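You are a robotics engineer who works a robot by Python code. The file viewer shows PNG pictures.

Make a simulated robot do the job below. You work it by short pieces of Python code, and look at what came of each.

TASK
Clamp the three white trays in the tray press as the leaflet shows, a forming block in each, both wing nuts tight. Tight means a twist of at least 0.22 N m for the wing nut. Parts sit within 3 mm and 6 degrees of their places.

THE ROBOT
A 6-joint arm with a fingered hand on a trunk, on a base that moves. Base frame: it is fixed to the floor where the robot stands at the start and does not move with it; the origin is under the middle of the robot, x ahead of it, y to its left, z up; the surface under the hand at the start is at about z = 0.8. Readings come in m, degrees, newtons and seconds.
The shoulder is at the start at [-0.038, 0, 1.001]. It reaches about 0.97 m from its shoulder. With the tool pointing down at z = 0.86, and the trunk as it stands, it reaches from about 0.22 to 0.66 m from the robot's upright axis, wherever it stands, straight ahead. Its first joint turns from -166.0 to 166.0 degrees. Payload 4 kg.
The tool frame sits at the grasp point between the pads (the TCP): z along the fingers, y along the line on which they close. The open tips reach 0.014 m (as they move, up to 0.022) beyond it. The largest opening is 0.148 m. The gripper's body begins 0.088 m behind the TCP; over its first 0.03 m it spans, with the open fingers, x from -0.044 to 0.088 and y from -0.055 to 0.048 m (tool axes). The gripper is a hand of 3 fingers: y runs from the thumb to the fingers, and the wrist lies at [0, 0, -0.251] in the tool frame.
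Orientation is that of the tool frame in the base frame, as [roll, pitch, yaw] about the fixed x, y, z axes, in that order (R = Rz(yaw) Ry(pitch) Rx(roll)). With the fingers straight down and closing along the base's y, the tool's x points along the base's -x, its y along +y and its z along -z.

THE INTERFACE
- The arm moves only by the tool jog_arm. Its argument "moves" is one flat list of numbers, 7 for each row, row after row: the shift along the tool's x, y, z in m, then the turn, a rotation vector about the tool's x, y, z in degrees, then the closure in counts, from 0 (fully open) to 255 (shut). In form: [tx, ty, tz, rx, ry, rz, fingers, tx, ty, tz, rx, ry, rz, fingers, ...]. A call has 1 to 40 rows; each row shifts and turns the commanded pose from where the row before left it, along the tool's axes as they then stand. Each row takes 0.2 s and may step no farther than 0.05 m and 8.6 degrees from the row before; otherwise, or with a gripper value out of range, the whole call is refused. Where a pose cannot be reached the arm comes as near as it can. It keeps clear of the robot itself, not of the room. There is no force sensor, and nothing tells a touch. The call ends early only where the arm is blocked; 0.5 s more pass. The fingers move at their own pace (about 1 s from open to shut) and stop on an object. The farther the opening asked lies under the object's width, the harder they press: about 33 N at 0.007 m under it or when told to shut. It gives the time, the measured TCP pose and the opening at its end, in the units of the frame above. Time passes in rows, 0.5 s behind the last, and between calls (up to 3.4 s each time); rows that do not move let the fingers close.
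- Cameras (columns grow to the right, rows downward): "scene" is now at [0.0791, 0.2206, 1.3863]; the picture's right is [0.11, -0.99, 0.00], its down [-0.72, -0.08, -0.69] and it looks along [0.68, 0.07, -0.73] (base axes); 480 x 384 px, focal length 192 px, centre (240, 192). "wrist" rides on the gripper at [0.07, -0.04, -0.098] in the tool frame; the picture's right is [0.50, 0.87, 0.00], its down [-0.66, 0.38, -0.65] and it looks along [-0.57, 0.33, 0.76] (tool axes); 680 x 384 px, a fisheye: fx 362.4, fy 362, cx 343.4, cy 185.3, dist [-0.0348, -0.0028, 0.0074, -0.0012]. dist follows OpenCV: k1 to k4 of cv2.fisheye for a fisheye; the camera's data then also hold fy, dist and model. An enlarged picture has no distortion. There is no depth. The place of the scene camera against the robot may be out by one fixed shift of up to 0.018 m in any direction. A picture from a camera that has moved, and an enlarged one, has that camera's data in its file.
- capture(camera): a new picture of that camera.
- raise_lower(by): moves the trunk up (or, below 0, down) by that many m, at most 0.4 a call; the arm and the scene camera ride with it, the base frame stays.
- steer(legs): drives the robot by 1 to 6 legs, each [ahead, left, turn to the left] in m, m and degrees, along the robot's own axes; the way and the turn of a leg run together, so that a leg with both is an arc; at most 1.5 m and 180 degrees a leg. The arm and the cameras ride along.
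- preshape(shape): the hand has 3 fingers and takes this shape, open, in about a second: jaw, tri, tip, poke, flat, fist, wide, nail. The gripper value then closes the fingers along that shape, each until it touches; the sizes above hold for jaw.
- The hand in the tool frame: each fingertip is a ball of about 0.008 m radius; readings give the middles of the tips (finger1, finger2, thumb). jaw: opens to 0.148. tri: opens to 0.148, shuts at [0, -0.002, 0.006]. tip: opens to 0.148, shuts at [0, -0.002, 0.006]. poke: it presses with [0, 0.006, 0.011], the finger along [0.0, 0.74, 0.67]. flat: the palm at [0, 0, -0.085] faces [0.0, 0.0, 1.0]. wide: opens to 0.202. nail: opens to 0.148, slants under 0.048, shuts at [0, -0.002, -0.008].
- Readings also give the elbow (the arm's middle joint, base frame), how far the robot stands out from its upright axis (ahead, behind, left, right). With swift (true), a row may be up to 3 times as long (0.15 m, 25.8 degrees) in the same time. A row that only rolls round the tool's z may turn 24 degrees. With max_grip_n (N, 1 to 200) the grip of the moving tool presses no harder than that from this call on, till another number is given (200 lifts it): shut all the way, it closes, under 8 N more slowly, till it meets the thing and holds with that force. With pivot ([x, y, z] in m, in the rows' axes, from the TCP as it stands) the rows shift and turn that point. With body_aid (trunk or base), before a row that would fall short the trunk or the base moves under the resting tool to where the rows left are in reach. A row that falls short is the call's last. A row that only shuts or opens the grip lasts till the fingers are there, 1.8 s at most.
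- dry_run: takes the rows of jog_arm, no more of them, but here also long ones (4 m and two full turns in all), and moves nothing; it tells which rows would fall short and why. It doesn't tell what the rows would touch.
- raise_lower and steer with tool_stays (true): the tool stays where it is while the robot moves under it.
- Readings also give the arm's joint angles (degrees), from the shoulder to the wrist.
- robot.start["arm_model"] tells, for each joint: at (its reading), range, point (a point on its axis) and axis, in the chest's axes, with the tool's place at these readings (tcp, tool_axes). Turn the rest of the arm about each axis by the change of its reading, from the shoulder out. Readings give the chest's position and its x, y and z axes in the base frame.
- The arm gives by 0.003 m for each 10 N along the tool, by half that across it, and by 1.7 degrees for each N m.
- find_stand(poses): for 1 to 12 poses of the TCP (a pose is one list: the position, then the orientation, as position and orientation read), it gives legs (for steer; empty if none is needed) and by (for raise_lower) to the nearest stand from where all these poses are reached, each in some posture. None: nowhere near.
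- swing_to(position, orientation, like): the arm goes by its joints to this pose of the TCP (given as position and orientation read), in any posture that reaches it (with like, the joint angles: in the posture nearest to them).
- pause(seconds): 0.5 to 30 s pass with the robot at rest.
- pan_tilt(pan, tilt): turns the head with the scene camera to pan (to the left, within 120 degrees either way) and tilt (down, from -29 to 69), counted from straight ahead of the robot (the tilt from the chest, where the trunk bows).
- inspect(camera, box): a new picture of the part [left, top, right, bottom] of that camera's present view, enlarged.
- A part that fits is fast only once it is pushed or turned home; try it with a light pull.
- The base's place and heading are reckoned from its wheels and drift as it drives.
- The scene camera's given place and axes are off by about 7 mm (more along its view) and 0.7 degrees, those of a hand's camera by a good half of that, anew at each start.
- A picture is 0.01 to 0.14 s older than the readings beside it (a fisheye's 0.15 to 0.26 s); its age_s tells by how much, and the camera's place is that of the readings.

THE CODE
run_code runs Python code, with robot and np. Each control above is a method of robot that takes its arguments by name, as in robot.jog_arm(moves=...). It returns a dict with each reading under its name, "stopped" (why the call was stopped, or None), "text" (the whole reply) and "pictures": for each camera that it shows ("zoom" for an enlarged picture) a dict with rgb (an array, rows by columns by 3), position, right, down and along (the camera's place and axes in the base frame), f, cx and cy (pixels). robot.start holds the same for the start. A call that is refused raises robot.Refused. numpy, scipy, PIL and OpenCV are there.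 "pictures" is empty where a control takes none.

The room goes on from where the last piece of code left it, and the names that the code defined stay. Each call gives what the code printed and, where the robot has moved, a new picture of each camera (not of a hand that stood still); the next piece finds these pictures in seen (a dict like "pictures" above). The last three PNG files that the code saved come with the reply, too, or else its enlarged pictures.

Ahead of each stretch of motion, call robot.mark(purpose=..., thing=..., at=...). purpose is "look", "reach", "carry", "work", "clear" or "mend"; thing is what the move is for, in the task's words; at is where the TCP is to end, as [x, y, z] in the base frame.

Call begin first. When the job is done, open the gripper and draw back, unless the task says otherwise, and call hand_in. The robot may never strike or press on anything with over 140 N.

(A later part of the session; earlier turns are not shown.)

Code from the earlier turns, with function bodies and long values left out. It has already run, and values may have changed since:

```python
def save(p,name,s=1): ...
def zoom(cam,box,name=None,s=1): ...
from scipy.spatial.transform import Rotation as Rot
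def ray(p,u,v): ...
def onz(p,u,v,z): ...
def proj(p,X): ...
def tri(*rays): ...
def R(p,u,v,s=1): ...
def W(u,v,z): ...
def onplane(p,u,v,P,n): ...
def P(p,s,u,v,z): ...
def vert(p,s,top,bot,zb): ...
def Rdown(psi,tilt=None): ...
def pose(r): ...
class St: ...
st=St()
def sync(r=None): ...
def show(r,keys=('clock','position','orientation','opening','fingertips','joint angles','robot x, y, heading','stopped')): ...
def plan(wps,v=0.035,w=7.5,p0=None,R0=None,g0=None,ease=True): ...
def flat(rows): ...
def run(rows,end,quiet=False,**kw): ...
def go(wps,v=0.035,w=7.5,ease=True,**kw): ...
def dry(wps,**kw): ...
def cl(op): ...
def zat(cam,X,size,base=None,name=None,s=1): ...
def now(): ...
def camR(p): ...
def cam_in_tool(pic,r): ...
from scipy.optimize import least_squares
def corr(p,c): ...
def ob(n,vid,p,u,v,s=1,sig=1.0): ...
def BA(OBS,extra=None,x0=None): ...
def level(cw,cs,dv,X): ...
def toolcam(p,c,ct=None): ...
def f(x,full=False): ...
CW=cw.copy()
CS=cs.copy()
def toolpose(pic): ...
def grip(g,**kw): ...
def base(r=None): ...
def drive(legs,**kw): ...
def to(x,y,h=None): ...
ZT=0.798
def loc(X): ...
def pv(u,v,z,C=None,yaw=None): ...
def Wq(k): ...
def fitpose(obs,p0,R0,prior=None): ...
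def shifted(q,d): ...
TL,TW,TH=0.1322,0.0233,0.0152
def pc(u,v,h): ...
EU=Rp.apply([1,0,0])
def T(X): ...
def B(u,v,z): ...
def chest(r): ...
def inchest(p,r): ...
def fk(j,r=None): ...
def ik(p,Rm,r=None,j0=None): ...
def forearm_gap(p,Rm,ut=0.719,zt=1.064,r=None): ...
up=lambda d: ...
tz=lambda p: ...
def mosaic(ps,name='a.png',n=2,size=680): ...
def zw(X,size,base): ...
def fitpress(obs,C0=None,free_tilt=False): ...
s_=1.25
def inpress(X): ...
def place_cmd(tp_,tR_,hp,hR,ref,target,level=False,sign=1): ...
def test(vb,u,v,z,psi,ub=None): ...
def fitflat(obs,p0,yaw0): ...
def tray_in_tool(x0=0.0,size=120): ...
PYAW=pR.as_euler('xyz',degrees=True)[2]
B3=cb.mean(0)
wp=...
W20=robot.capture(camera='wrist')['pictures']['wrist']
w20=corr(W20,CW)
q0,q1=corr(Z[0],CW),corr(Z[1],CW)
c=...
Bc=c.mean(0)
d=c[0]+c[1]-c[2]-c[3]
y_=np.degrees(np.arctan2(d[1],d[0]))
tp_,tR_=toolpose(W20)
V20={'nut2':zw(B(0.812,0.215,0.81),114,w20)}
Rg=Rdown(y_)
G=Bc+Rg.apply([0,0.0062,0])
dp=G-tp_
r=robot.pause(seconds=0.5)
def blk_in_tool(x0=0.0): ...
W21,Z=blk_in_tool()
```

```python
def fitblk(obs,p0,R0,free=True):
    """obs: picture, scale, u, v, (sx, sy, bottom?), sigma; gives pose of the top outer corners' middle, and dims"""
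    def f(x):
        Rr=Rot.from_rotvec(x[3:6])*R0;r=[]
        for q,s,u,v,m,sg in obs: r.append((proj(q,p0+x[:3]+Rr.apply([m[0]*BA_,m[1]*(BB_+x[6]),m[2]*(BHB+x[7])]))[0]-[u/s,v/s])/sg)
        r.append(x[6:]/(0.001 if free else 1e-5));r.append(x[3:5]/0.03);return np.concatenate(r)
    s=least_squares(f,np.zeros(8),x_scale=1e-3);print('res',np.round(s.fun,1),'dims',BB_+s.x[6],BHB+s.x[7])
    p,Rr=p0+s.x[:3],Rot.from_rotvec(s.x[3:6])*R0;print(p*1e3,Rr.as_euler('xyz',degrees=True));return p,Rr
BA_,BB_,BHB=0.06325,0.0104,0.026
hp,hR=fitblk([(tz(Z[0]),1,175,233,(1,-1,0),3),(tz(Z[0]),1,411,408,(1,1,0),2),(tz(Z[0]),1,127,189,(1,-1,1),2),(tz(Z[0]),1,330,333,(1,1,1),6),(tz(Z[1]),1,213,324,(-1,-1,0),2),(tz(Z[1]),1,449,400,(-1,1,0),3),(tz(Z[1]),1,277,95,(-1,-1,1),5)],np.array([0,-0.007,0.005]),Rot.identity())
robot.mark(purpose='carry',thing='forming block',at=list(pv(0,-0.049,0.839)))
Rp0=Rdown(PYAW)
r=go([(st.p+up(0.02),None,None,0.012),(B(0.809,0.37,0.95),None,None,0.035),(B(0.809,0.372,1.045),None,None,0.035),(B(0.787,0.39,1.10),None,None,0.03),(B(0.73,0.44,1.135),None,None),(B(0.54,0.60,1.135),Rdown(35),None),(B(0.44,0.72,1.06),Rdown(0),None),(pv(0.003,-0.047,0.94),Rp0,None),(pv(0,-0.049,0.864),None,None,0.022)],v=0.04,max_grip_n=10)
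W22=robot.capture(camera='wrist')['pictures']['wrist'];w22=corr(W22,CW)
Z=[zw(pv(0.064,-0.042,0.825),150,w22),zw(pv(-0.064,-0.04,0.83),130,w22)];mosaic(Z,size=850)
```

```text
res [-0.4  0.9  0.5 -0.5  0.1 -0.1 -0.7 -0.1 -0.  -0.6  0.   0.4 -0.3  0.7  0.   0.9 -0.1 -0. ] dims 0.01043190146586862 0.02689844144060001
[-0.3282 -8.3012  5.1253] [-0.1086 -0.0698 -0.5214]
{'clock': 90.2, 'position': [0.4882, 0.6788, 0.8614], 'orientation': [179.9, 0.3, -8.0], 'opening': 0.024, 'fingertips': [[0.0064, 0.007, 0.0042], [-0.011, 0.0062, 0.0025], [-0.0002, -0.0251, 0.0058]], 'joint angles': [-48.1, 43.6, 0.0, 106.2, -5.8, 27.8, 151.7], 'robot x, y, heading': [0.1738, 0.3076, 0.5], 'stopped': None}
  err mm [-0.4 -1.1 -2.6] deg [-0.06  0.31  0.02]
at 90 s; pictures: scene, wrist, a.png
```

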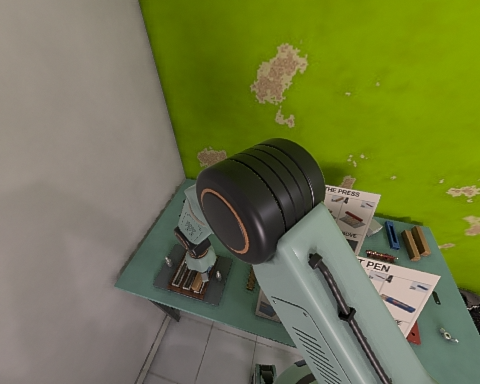

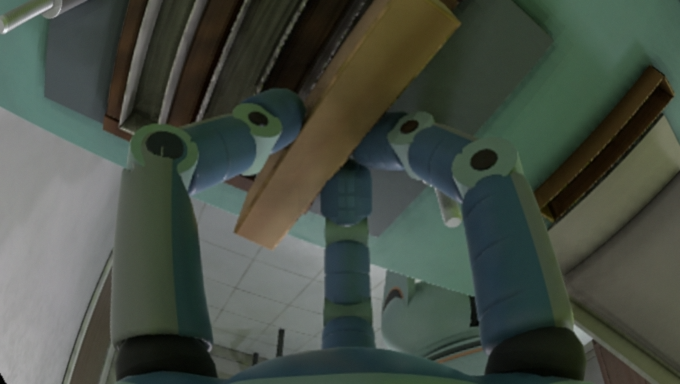

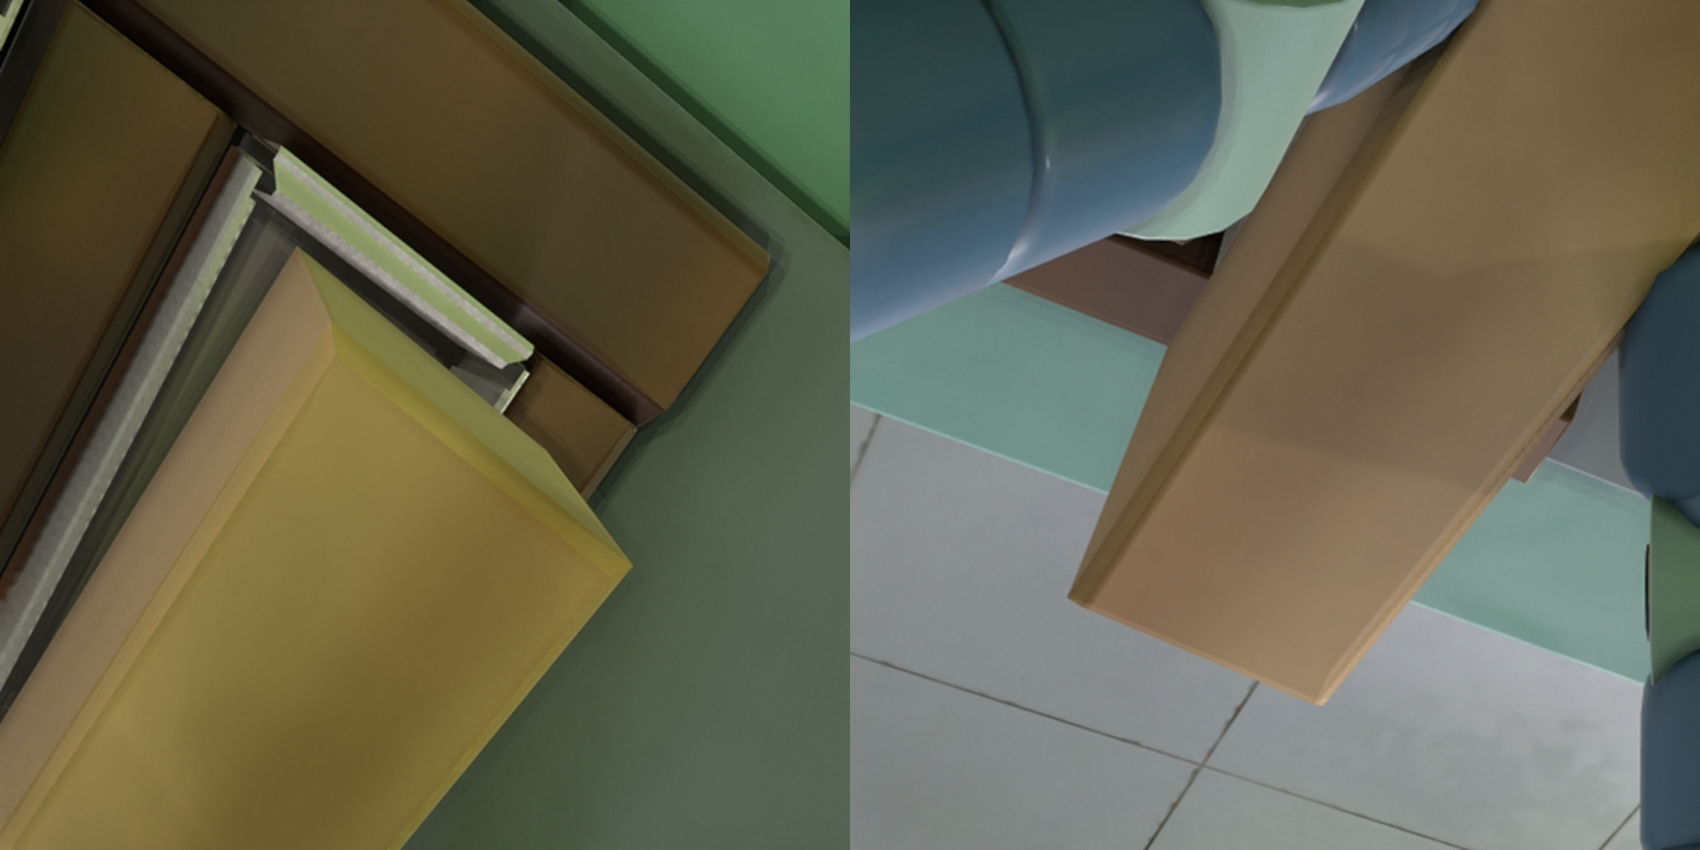

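```python
BHB=0.0268
q0,q1=corr(Z[0],CW),corr(Z[1],CW)
obs=[(q0,s_,238,123,[66.7,-29.3,5],3),(q0,s_,77,2,[66.7,-15,9],3),(q0,s_,768,262,[79.5,-67.4,9],4),(q1,s_,677,483,[-79.5,-67.4,9],3),
(w22,1,553,38,[84,-123.8,0],1.5),(w22,1,380,235,[-84,-123.8,0],1.5),(w22,1,44,97,[-84,123.8,0],1.5),(w22,1,103,128,[-79.5,67.4,9],1.5)]
pP,pR=fitpress(obs);tp_,tR_=toolpose(W22)
hp,hR=fitblk([(tz(Z[0]),s_,332,322,(1,-1,0),3),(tz(Z[0]),s_,633,567,(1,1,0),2),(tz(Z[0]),s_,299,247,(1,-1,1),2),(tz(Z[0]),s_,548,449,(1,1,1),5),(tz(Z[1]),s_,217,597,(-1,-1,0),2),(tz(Z[1]),s_,472,706,(-1,1,0),3),(tz(Z[1]),s_,316,347,(-1,-1,1),8)],hp,hR)
def blkpts():
    for m in [[BA_,0,BHB],[-BA_,0,BHB],[0,0,0]]: print(m,inpress(tp_+tR_.apply(hp+hR.apply(m))))
blkpts();print('TCP',inpress(tp_))
for u,v in [(277,143),(537,357),(262,198),(505,370),(245,206),(500,402)]: print('rim',inpress(P(q0,s_,u,v,pP[2]+TH)))
```

```text
res [ 0.3  0.5 -1.  -0.9  0.   0.2  0.8 -1.1  0.9  1.6 -0.9  1.8  0.5 -0.3  0.1  0.7 -0.1 -0.  -1.2  0.5  0.3 -0. ]
press [0.4932 0.7282 0.7998] [ 0.052   0.0391 -8.0797]
res [ 0.2  0.1  0.2 -0.2 -0.3 -0.  -0.2  0.4 -0.1  0.2  0.1 -0.4 -0.   0.2 -0.1  0.2 -1.8  1.5] dims 0.010347838555845148 0.02700333626974303
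[ -1.6229 -10.3407   3.7163] [-3.0986  2.521   2.3242]
[0.06325, 0, 0.0268] [ 63.1383 -42.6657  33.3975]
[-0.06325, 0, 0.0268] [-63.1631 -37.656   28.3868]
[0, 0, 0] [ -1.0128 -38.6399  57.6303]
TCP [  0.6356 -48.9755  61.3497]
rim [ 67.1813 -30.7579  15.2738]
rim [ 66.436  -54.6195  15.295 ]
rim [ 64.1707 -31.6585  15.2726]
rim [ 64.6408 -53.1357  15.2924]
rim [ 63.2106 -30.8978  15.2712]
rim [ 62.8799 -54.1744  15.2922]
at 90 s; pictures: none, as the robot has not moved
```

```python
PC=pP.copy();PYAW=pR.as_euler('xyz',degrees=True)[2]
pn,Rn=place_cmd(tp_,tR_,hp,hR,[0,0,BHB],[0.3,-42.4,20.5],level=True)
r=go([(pn+up(0.004),Rn,None,0.006),(pn,None,None,0.004)],w=2.5)
W23=robot.capture(camera='wrist')['pictures']['wrist'];w23=corr(W23,CW)
Z=[zw(pv(0.064,-0.042,0.822),150,w23),zw(pv(-0.064,-0.04,0.825),130,w23)];mosaic(Z,size=850)
sc=zoom('scene',[160,245,240,309],'b.png',2)
```

```text
shift mm [  1.9  -3.9 -11. ] turn [3.49 1.73 2.33]
{'clock': 91.4, 'position': [0.4903, 0.6744, 0.8505], 'orientation': [-176.7, 2.2, -5.7], 'opening': 0.0245, 'fingertips': [[0.0064, 0.007, 0.0042], [-0.012, 0.0061, 0.0038], [-0.0002, -0.0251, 0.0058]], 'joint angles': [-45.8, 44.3, 0.0, 107.6, 2.2, 24.1, 140.0], 'robot x, y, heading': [0.1738, 0.3076, 0.5], 'stopped': None}
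  err mm [ 0.4 -1.4 -2.5] deg [ 0.05  0.06 -0.08]
at 91 s; pictures: scene, wrist, a.png, b.png
```

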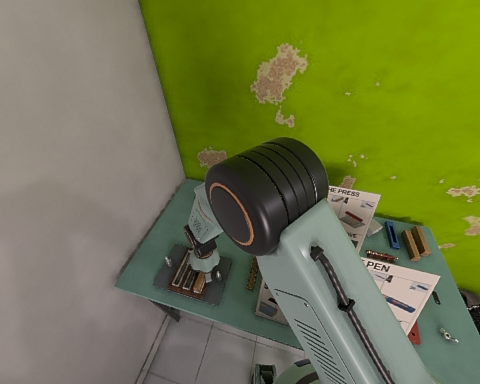

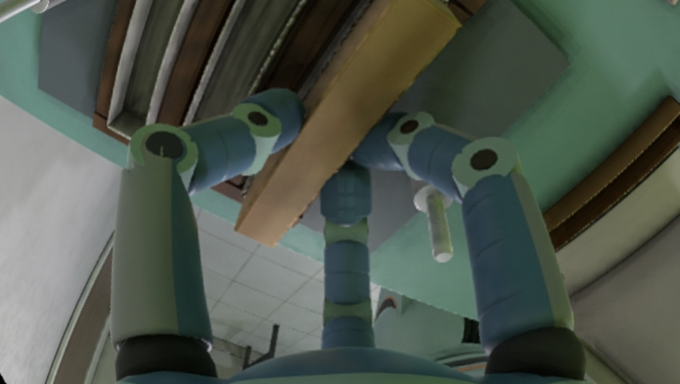

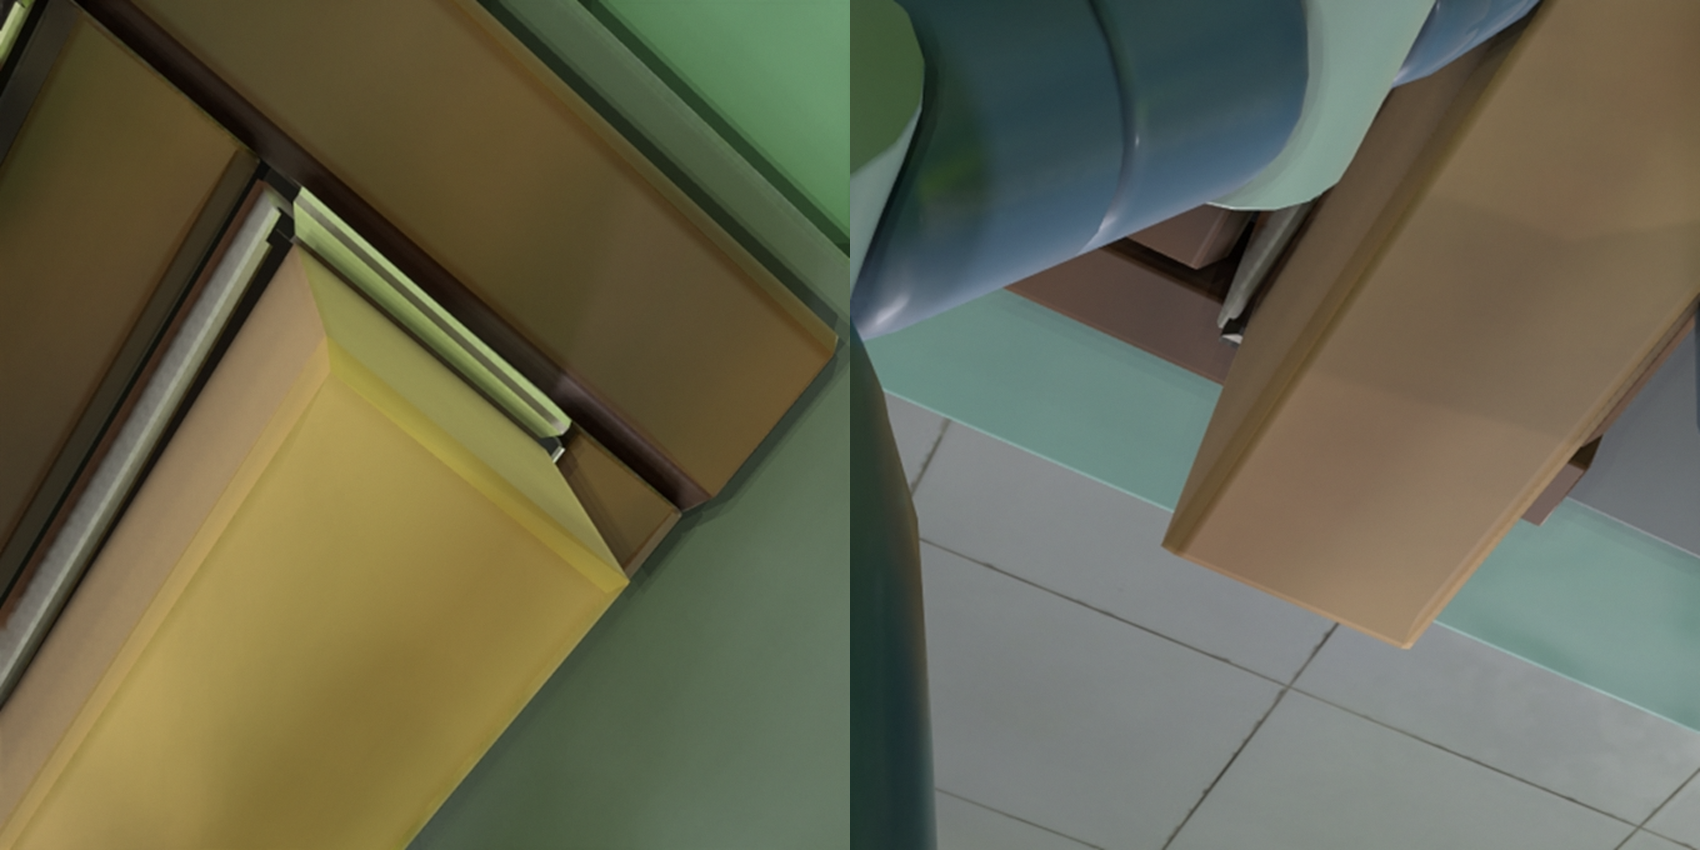

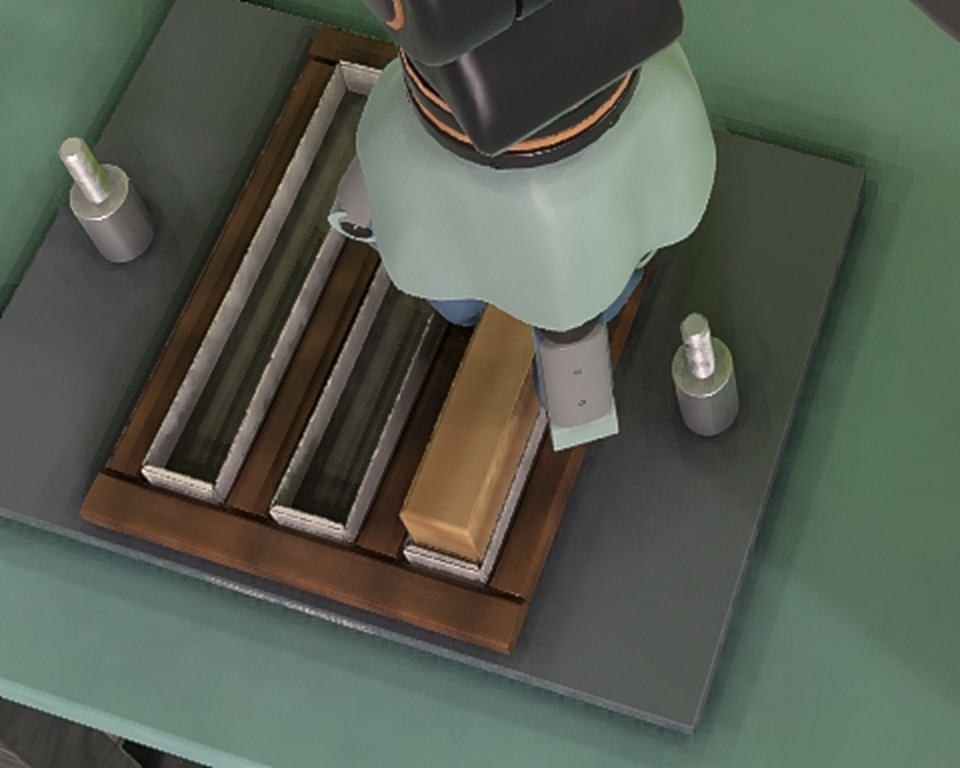

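```python
q0,q1=corr(Z[0],CW),corr(Z[1],CW)
obs=[(q0,s_,259,161,[66.7,-29.3,5],3),(q0,s_,92,17,[66.7,-15,9],3),(q0,s_,835,350,[79.5,-67.4,9],4),(q1,s_,690,526,[-79.5,-67.4,9],3),(q1,s_,345,269,[-66.7,-26.8,9],3),
(w23,1,569,63,[84,-123.8,0],1.5),(w23,1,38,89,[-84,123.8,0],1.5)]
pP,pR=fitpress(obs);tp_,tR_=toolpose(W23)
hp,hR=fitblk([(tz(Z[0]),s_,328,338,(1,-1,0),3),(tz(Z[0]),s_,630,581,(1,1,0),2),(tz(Z[0]),s_,296,243,(1,-1,1),2),(tz(Z[0]),s_,544,447,(1,1,1),5),(tz(Z[1]),s_,311,546,(-1,-1,0),2),(tz(Z[1]),s_,560,649,(-1,1,0),3)],hp,hR)
blkpts();print('TCP',inpress(tp_))
for qq,u,v in [(q0,297,186),(q0,576,425),(q0,294,236),(q0,548,440),(q1,368,333)]: print('rim',inpress(P(qq,s_,u,v,pP[2]+TH)))
```

```text
res [ 1.2  0.7 -2.1 -0.3  0.  -0.2  0.1  0.5  0.6 -1.1  1.3  1.   0.1 -0.9 -0.  -0.   0.8  0.7  0.6 -0.1]
press [0.4929 0.7279 0.8023] [ 0.0648  0.0737 -8.2994]
res [ 0.1 -0.4 -0.1  0.1 -0.1  0.   0.2  0.4  0.2  0.2 -0.3 -0.2 -0.1  0.3  0.4  0.8] dims 0.010330080972247711 0.0271491428772767
[ -1.8896 -10.3938   3.6429] [-2.3968  3.9231  2.3858]
[0.06325, 0, 0.0268] [ 65.0892 -42.3468  19.2491]
[-0.06325, 0, 0.0268] [-61.3515 -42.3231  15.3783]
[0, 0, 0] [  1.0488 -42.593   44.0999]
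TCP [  3.5201 -53.0647  47.1178]
rim [ 67.2572 -30.7165  15.3213]
rim [ 67.0942 -54.3279  15.3477]
rim [ 65.1547 -32.1723  15.3202]
rim [ 65.4555 -53.4169  15.3446]
rim [-66.9922 -30.6853  15.1485]
at 91 s; pictures: none, as the robot has not moved
```

```python
p1=st.p-0.0012*EU
r=go([(p1-up(0.001),None,None,0.002),(p1-up(0.0135),None,None,0.003)])
W24=robot.capture(camera='wrist')['pictures']['wrist'];w24=corr(W24,CW);print('TCP',inpress(toolpose(W24)[0]))
Z=[zw(pv(0.064,-0.042,0.82),150,w24),zw(pv(-0.064,-0.04,0.82),130,w24)];mosaic(Z,size=680)
```

```text
{'clock': 92.7, 'position': [0.4914, 0.6744, 0.8406], 'orientation': [-176.7, 2.1, -5.6], 'opening': 0.0253, 'fingertips': [[0.0064, 0.007, 0.0042], [-0.0111, 0.0064, 0.0028], [-0.0002, -0.0251, 0.0058]], 'joint angles': [-45.8, 45.6, 0.0, 107.5, 2.5, 22.8, 139.7], 'robot x, y, heading': [0.1738, 0.3076, 0.5], 'stopped': None}
  err mm [ 2.7 -1.6  1.1] deg [ 0.04 -0.04  0.02] 
TCP [  2.5836 -53.0025  37.0725]
at 93 s; pictures: scene, wrist, a.png
```

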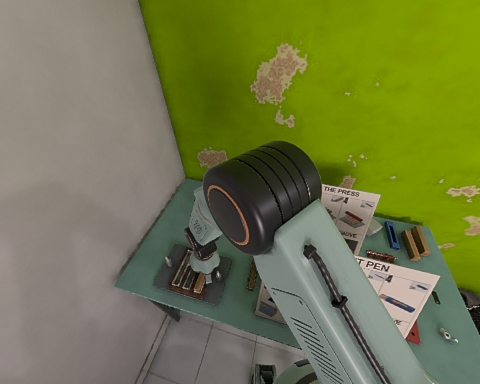

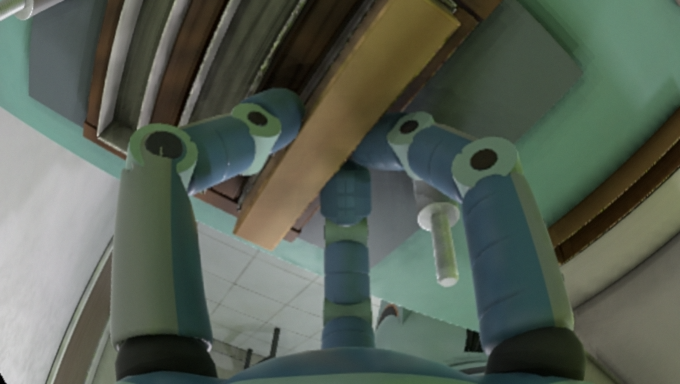

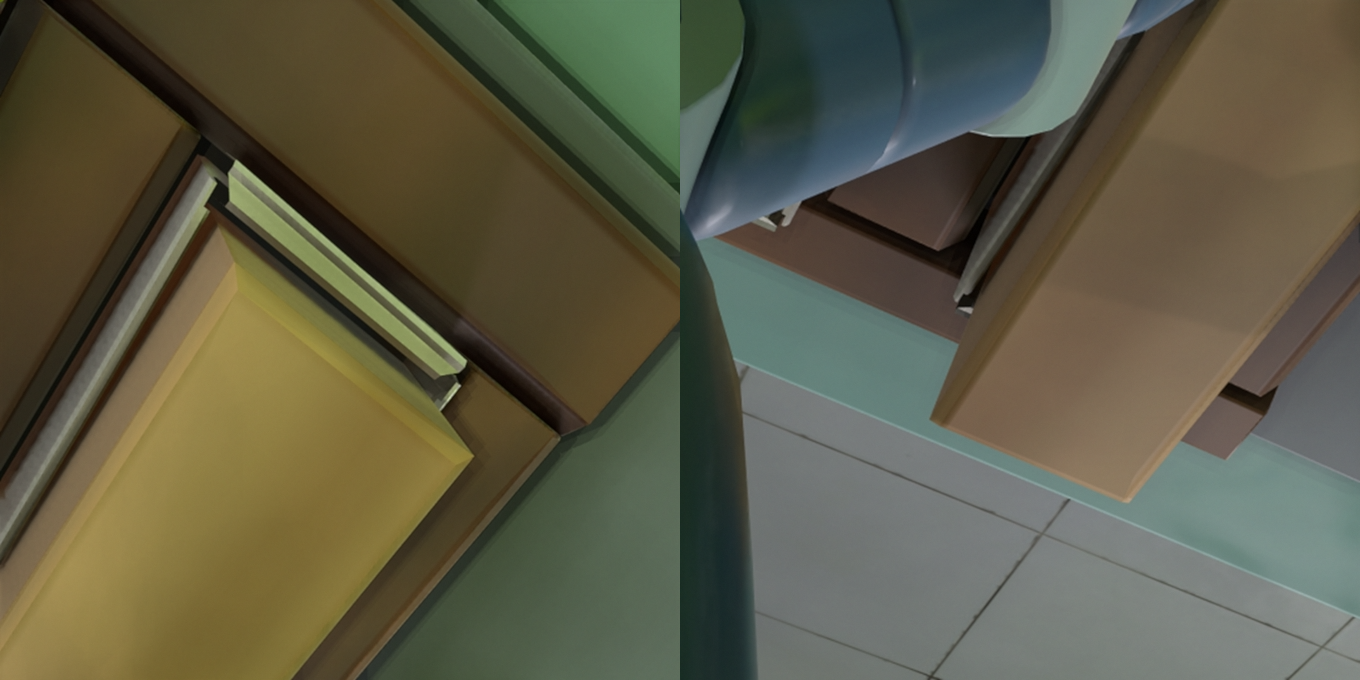

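```python
robot.mark(purpose='clear',thing='forming block',at=list(st.p+up(0.06)))
r=grip(cl(0.040))
r=go([(st.p+up(0.015),None,None,0.008),(st.p+up(0.06),Rp0,None,0.025)])
W25=robot.capture(camera='wrist')['pictures']['wrist'];w25=corr(W25,CW)
Z=[zw(pv(0.064,-0.035,0.825),130,w25),zw(pv(-0.064,-0.035,0.825),114,w25)];mosaic(Z,size=680)
```

```text
{'clock': 94.0, 'position': [0.4885, 0.6753, 0.8365], 'orientation': [-176.8, 2.1, -5.6], 'opening': 0.0418, 'fingertips': [[0.0234, 0.0147, 0.0055], [-0.0241, 0.0136, 0.0055], [0.0005, -0.0297, 0.006]], 'joint angles': [-45.8, 46.0, 0.0, 107.4, 2.3, 22.7, 139.9], 'robot x, y, heading': [0.1738, 0.3076, 0.5], 'stopped': None}
  err mm [-0.2 -0.7 -3. ] deg [-0.06 -0.03  0.03] 
{'clock': 95.5, 'position': [0.4876, 0.6752, 0.8976], 'orientation': [180.0, -0.2, -8.0], 'opening': 0.0406, 'fingertips': [[0.0234, 0.0147, 0.0055], [-0.0241, 0.0136, 0.0055], [-0.0006, -0.0279, 0.0055]], 'joint angles': [-48.3, 38.8, 0.0, 107.6, -6.1, 31.1, 152.0], 'robot x, y, heading': [0.1738, 0.3076, 0.5], 'stopped': None}
  err mm [-1.1 -0.8 -1.9] deg [-0.03 -0.2   0.02]
at 95 s; pictures: scene, wrist, a.png
```

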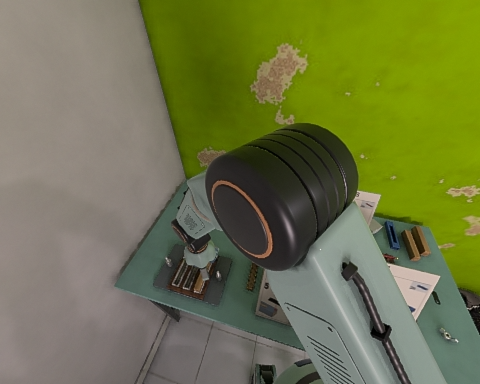

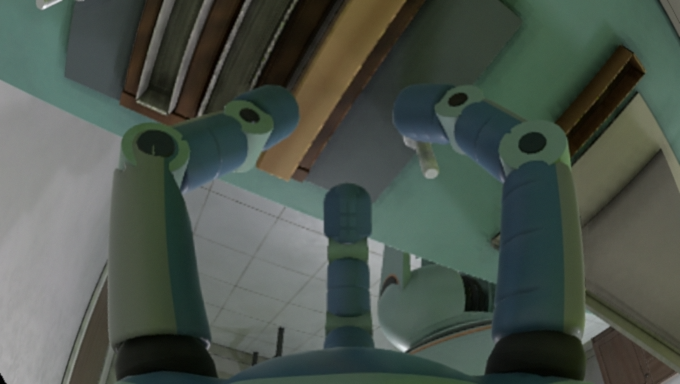

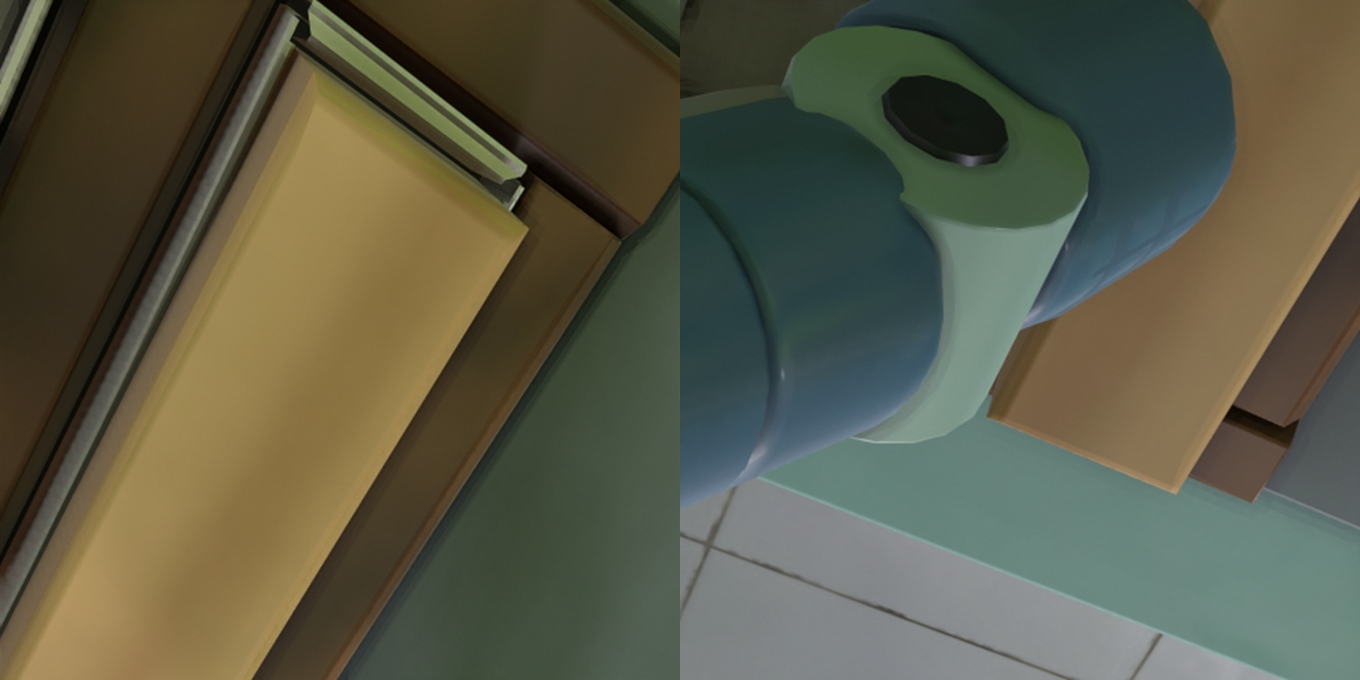

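```python
B2n=B(0.755,-0.085,0.828);Rg=Rdown(170.1);G=B2n+Rg.apply([0,0.0075,0])+up(0.004)
robot.mark(purpose='reach',thing='forming block',at=list(G))
st.g=cl(0.05);dv_=0.12
r=go([(B(0.40,0.73,1.03),Rdown(15),None),(B(0.46,0.63,1.125),Rdown(45),None),(B(0.57,0.36,1.135),Rdown(110),None),(B(0.66,-0.045+dv_,1.11),Rg,None)],v=0.042,w=8)
g=B(0.128,0.33-dv_-0.003,0);r=drive([to(g[0],g[1])]);sync();print('base',T(base()[0]))
r=go([(G+up(0.13)-0.015*EU,Rg,None),(G+up(0.04),None,None,0.025)])
W26=robot.capture(camera='wrist')['pictures']['wrist'];w26=corr(W26,CW)
Z=[zw(B2n+Rg.apply([0.063,0,0.008]),170,w26),zw(B2n+Rg.apply([-0.063,0,0.008]),114,w26)];mosaic(Z,size=680)
S26=robot.capture(camera='scene')['pictures']['scene'];zp26=zat('scene',PC+up(0.02),84,corr(S26,CS),'b.png',2)
```

```text
{'clock': 100.8, 'position': [0.6663, -0.0227, 1.1071], 'orientation': [180.0, -0.2, 169.8], 'opening': 0.0505, 'fingertips': [[0.0291, 0.0162, 0.0055], [-0.029, 0.0157, 0.0064], [-0.0003, -0.0332, 0.0064]], 'joint angles': [34.9, 35.1, 0.0, 71.5, 2.3, 70.5, -115.1], 'robot x, y, heading': [0.1738, 0.3076, 0.5], 'stopped': None}
  err mm [ 2.4 -0.5 -2.9] deg [ 0.03  0.2  -0.3 ] 
{'clock': 102.8, 'position': [0.65, -0.141, 1.1074], 'orientation': [-179.9, -0.1, 169.8], 'opening': 0.0505, 'fingertips': [[0.0291, 0.0162, 0.0055], [-0.029, 0.0157, 0.0064], [-0.0003, -0.0332, 0.0064]], 'joint angles': [34.9, 35.0, 0.0, 71.6, 2.3, 70.3, -114.9], 'robot x, y, heading': [0.1562, 0.1914, 0.5], 'stopped': None}
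  err mm [ 3.7 -2.6 -2.6] deg [-0.08  0.12 -0.3 ]
base [0.1266 0.2122 0.    ]
{'clock': 105.2, 'position': [0.7367, -0.1864, 0.8744], 'orientation': [-179.9, -0.2, 169.8], 'opening': 0.0505, 'fingertips': [[0.0291, 0.0162, 0.0055], [-0.029, 0.0157, 0.0064], [-0.0003, -0.0332, 0.0064]], 'joint angles': [33.2, 69.9, 0.0, 42.7, 2.3, 64.3, -113.5], 'robot x, y, heading': [0.1562, 0.1912, 0.5], 'stopped': None}
  err mm [0.9 0.6 2.4] deg [-0.06  0.21 -0.3 ]
at 105 s; pictures: scene, wrist, a.png, b.png
```

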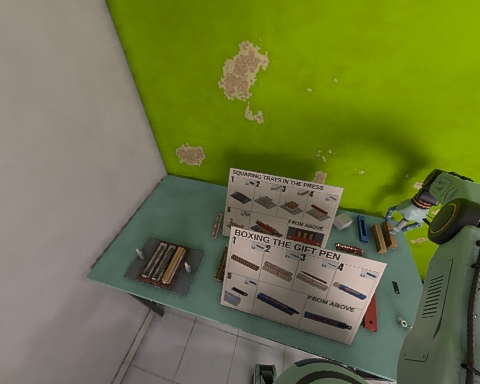

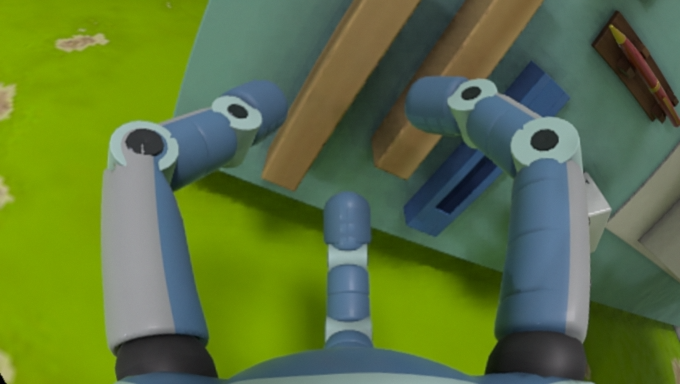

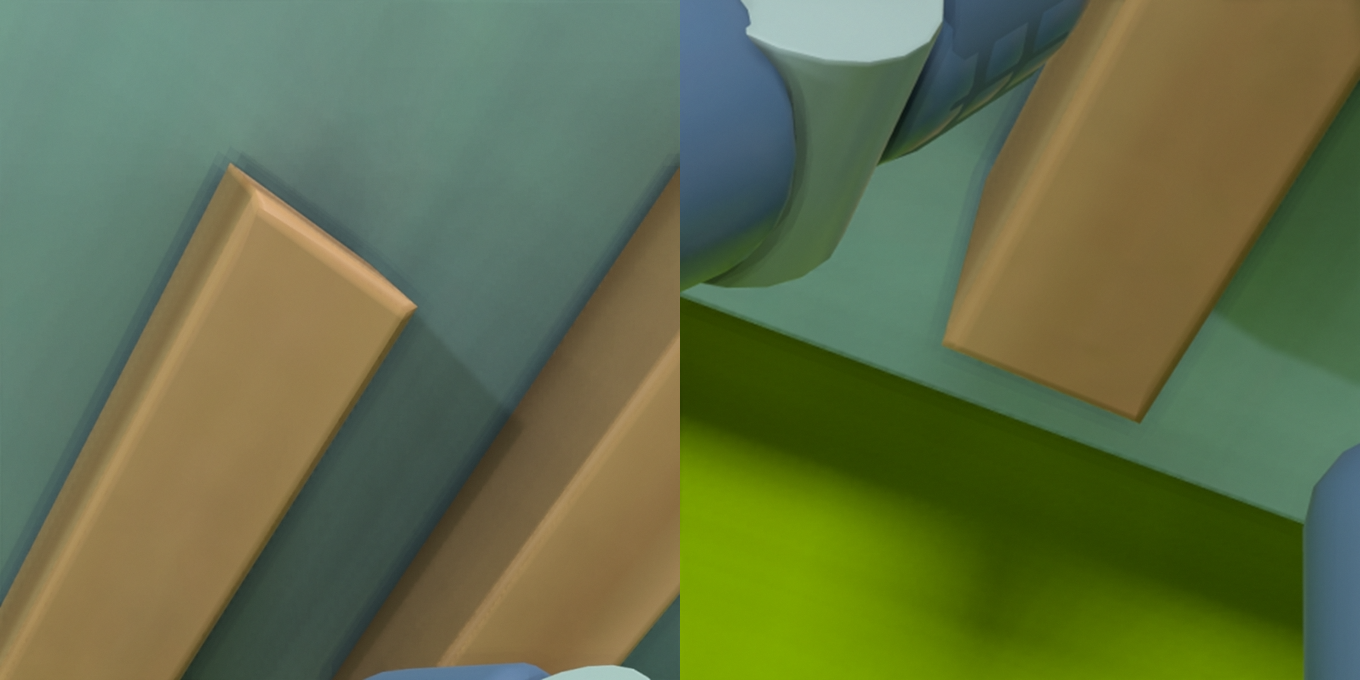

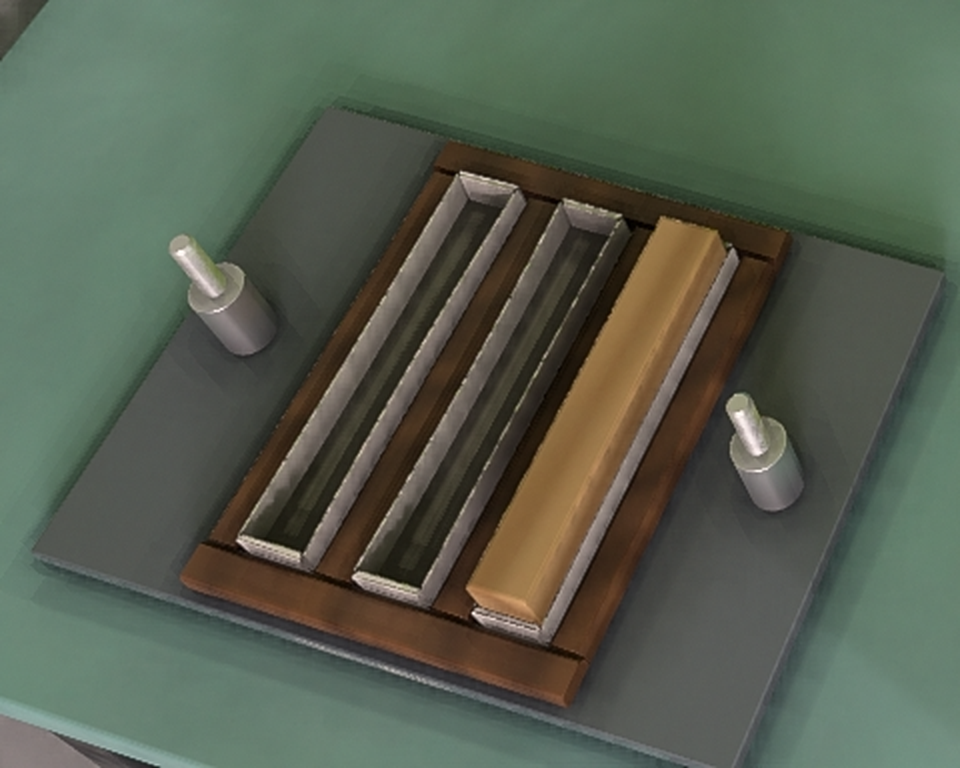

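```python
q=corr(zp26,CS)
pl=np.array([P(q,2,*a_,0.804) for a_ in [(333,106),(945,271),(33,552)]]);Cn=(pl[1]+pl[2])/2;ev=pl[0]-pl[1];print(T(Cn),np.degrees(np.arctan2(ev[1],ev[0]))-90,np.linalg.norm(ev))
pP,pR=fitpress([(q,2,333,106,[84,123.8,0],1),(q,2,945,271,[84,-123.8,0],1),(q,2,33,552,[-84,123.8,0],1),(q,2,181,246,[0,99.8,64.5],1),(q,2,739,404,[0,-99.8,64.5],1)],C0=Cn)
for (u,v),m in [((661,217),(63.25,-31.6)),((717,232),(63.25,-52.4)),((468,591),(-63.25,-31.6)),((526,610),(-63.25,-52.4)),((460,172),(66.1,53.5)),((354,575),(-66.1,11.6))]:
    o,d=R(q,u,v,2);X0=pP+pR.apply([m[0]/1e3,m[1]/1e3,0]);X_,e_=tri((o,d),(X0,np.array([0,0,1.])));print(m,round((X_[2]-pP[2])*1e3,1),round(e_[0]*2e3,1))
PCs=pP.copy();PYs=pR.as_euler('xyz',degrees=True)[2]
def blk_on_table(obs,p0,yaw0):
    p,y=fitflat([(corr(q_,CW),s,u,v,[m[0]*BA_,m[1]*BB_,m[2]*BHB],sg) for q_,s,u,v,m,sg in obs],p0,yaw0);print(T(p),y);return p,y
p_,y_=blk_on_table([(Z[0],1,253,190,(1,-1,0),3),(Z[0],1,417,306,(1,1,0),2),(Z[0],1,231,163,(1,-1,1),2),(Z[1],1,263,343,(-1,-1,0),2),(Z[1],1,460,421,(-1,1,0),2)],B2n,170.1)
tp_,tR_=toolpose(W26);print(T(tp_),T(st.p))
c1=[onz(w26,376,166,p_[2]),onz(w26,407,179,p_[2]),P(corr(Z[0],CW),1,680,340,p_[2]),P(corr(Z[0],CW),1,440,660,p_[2])];print(T(np.array(c1)))
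```

```text
[0.3824 0.7905 0.804 ] -8.276766838838427 0.24727923762903672
res [-1.3  0.9 -0.2  1.   0.3 -0.4  0.3 -1.   0.6 -0.2 -0.  -0.   0.4 -0.4 -0.4 -0.1]
press [0.4931 0.7256 0.8052] [-0.0421 -0.0474 -8.2551]
(63.25, -31.6) 32.8 0.1
(63.25, -52.4) 32.4 0.4
(-63.25, -31.6) 27.7 0.8
(-63.25, -52.4) 28.6 1.4
(66.1, 53.5) 17.0 0.4
(-66.1, 11.6) 15.2 0.3
res [ 0.7 -0.3 -0.2 -0.  -0.3  0.2 -0.2 -0.2  0.3  0.2  0.1  0.  -0.5  0.   0.1  0. ]
[ 0.7567 -0.0837  0.8232] 170.33090223654546
[ 0.7559 -0.0769  0.8738] [ 0.7552 -0.0775  0.872 ]
[[ 0.7833 -0.0443  0.8232]
 [ 0.7829 -0.0245  0.8232]
 [ 0.6828 -0.0447  0.8232]
 [ 0.7234 -0.0449  0.8232]]
at 105 s; pictures: none, as the robot has not moved
```

```python
Rg=Rdown(y_);G=p_+Rg.apply([0,0.008,0])+up(0.0052);dp=G-tp_;print(dp)
r=go([(st.p+dp+up(0.026),Rg*tR_.inv()*st.R,None,0.014),(st.p+dp,None,None,0.012)])
r=grip(255,max_grip_n=5);r=robot.pause(seconds=0.5);show(r);st.last=r
W27,Z=blk_in_tool()
```

```text
[ 0.0012  0.0011 -0.0455]
{'clock': 106.6, 'position': [0.7375, -0.1859, 0.8283], 'orientation': [179.9, 0.3, 170.4], 'opening': 0.0505, 'fingertips': [[0.0291, 0.0162, 0.0055], [-0.029, 0.0157, 0.0064], [-0.0003, -0.0332, 0.0064]], 'joint angles': [33.2, 74.5, 0.0, 40.9, 2.7, 61.1, -114.3], 'robot x, y, heading': [0.1562, 0.1912, 0.5], 'stopped': None}
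  err mm [0.5 0.  1.8] deg [ 0.01 -0.13 -0.15] 
{'clock': 107.9, 'position': [0.7374, -0.1859, 0.8283], 'orientation': [179.9, 0.3, 170.4], 'opening': 0.0319, 'fingertips': [[0.0179, 0.0108, 0.0061], [-0.0194, 0.012, 0.0062], [0.0, -0.0253, 0.0048]], 'joint angles': [33.2, 74.5, 0.0, 41.0, 2.7, 61.1, -114.3], 'robot x, y, heading': [0.1562, 0.1912, 0.5], 'stopped': None}
  err mm [0.4 0.  1.8] deg [ 0.01 -0.13 -0.15] 
{'clock': 108.4, 'position': [0.7374, -0.186, 0.8283], 'orientation': [179.9, 0.3, 170.4], 'opening': 0.0288, 'fingertips': [[0.0131, 0.0089, 0.0047], [-0.0157, 0.01, 0.0051], [-0.0001, -0.0255, 0.0063]], 'joint angles': [33.2, 74.5, 0.0, 41.0, 2.7, 61.1, -114.3], 'robot x, y, heading': [0.1562, 0.1912, 0.5], 'stopped': None}
at 108 s; pictures: scene, wrist, a.png
```

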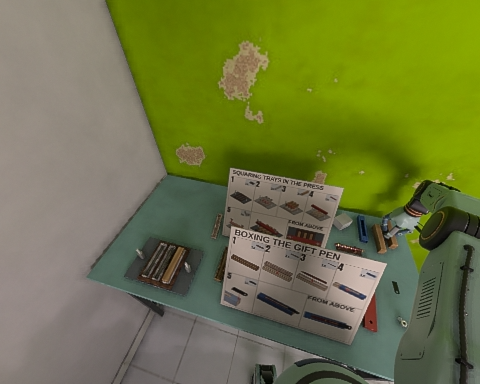

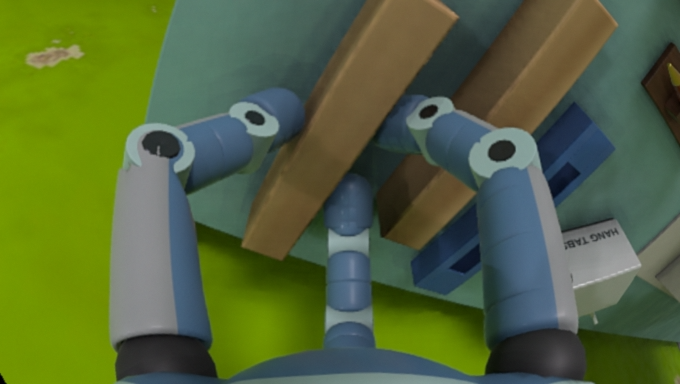

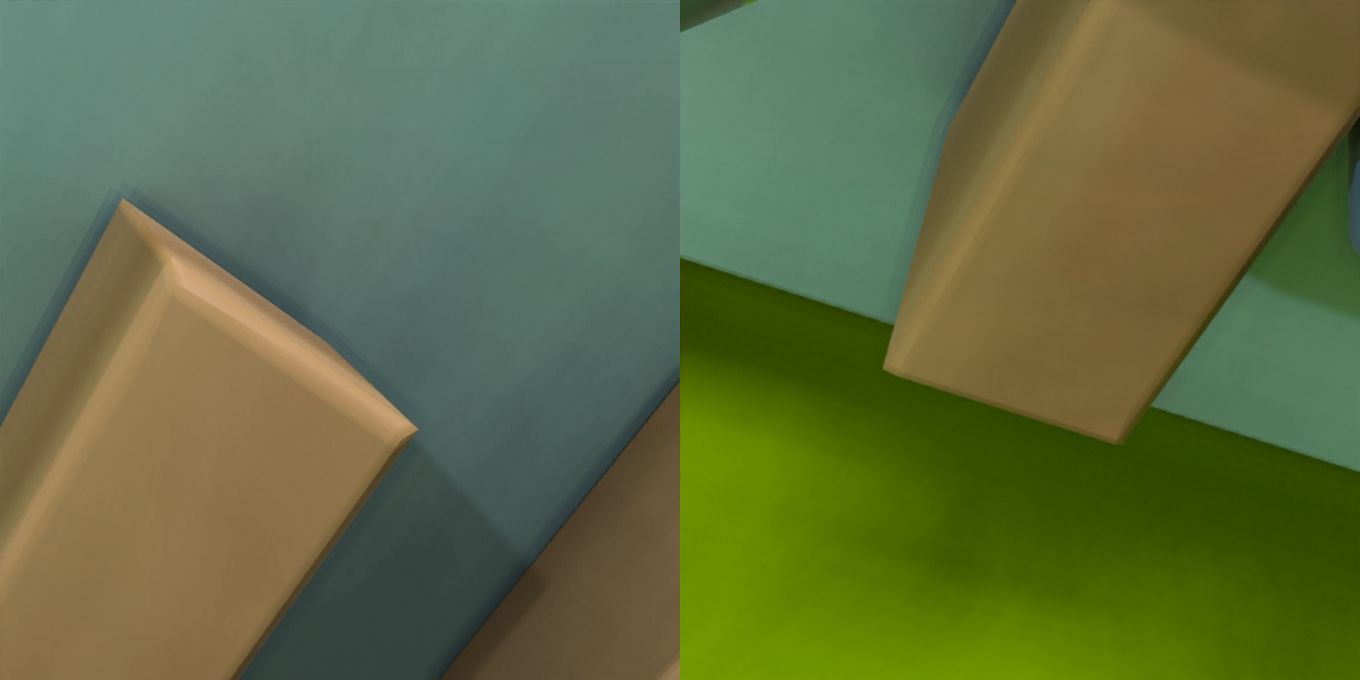

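```python
hp,hR=fitblk([(tz(Z[0]),1,170,257,(1,-1,0),3),(tz(Z[0]),1,419,430,(1,1,0),2),(tz(Z[0]),1,123,198,(1,-1,1),2),(tz(Z[0]),1,329,344,(1,1,1),6),(tz(Z[1]),1,203,367,(-1,-1,0),2),(tz(Z[1]),1,442,442,(-1,1,0),3),(tz(Z[1]),1,267,128,(-1,-1,1),5)],np.array([0,-0.007,0.005]),Rot.identity())
wt=toolcam(W27,CW)
for n,(u,v) in dict(distal=(255,117),knuckle=(160,146),distal_open41=(248,115),knuckle_open41=(154,144),distal_open60=(226,106),knuckle_open60=(134,142)).items():
    print(n,onplane(wt,u,v,np.array([0.0095,0,0]),np.array([1.,0,0]))*1e3)
```

```text
res [ 0.2 -0.1 -0.2  0.1  0.1 -0.1 -0.  -0.1 -0.1 -0.1  0.2  0.   0.1  0.3 -0.   0.4  0.1  0.3] dims 0.010389904211632975 0.027193185245698234
[-1.099  -8.4758  0.5994] [ 0.2464  0.5909 -0.9045]
distal [  9.5    -36.3916 -11.5091]
knuckle [  9.5   -55.03  -38.515]
distal_open41 [  9.5    -38.5028 -12.0354]
knuckle_open41 [  9.5    -56.5485 -38.7056]
distal_open60 [  9.5    -45.4278 -12.3344]
knuckle_open60 [  9.5    -60.9689 -40.7601]
at 108 s; pictures: none, as the robot has not moved
```

```python
PC=PCs+np.array([0.0005,0.002,0]);PC[2]=0.804;PYAW=PYs;Rp0=Rdown(PYAW)
robot.mark(purpose='carry',thing='forming block',at=list(pv(0,-0.0085,0.838)))
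wp=[(st.p+up(0.035),None,None,0.014),(B(0.73,-0.07,0.96),None,None),(B(0.66,-0.02,1.10),Rdown(160),None),(B(0.62,0.10,1.135),Rdown(135),None),(B(0.53,0.52,1.135),Rdown(45),None),(B(0.44,0.69,1.07),Rdown(5),None),(pv(0.003,-0.012,0.94),Rp0,None),(pv(0.001,-0.0085,0.858),None,None,0.022)]
rows,end=plan(wp,v=0.042,w=8);print(len(rows));t=robot.dry_run(moves=flat(rows[:40]))['text'];print(t[:200]);assert t.startswith('every')
r=run(rows,end)
W28=robot.capture(camera='wrist')['pictures']['wrist'];w28=corr(W28,CW)
Z=[zw(pv(0.064,0,0.825),160,w28),zw(pv(-0.064,0.003,0.83),140,w28)];mosaic(Z,size=850)
```

```text
37
every row is in reach
fingertips at the last pose, as now bent (base frame): [[0.504, 0.709, 0.853], [0.475, 0.712, 0.853], [0.496, 0.744, 0.852]]
{'clock': 116.3, 'position': [0.4924, 0.7191, 0.8577], 'orientation': [-179.9, 0.3, -8.0], 'opening': 0.0286, 'fingertips': [[0.0118, 0.0073, 0.005], [-0.015, 0.008, 0.0032], [-0.0002, -0.0258, 0.0051]], 'joint angles': [-56.2, 59.7, 0.0, 70.3, -4.0, 47.9, 157.3], 'robot x, y, heading': [0.1562, 0.1912, 0.5], 'stopped': None}
  err mm [-1.   0.1 -0.3] deg [0.14 0.28 0.25]
at 116 s; pictures: scene, wrist, a.png
```

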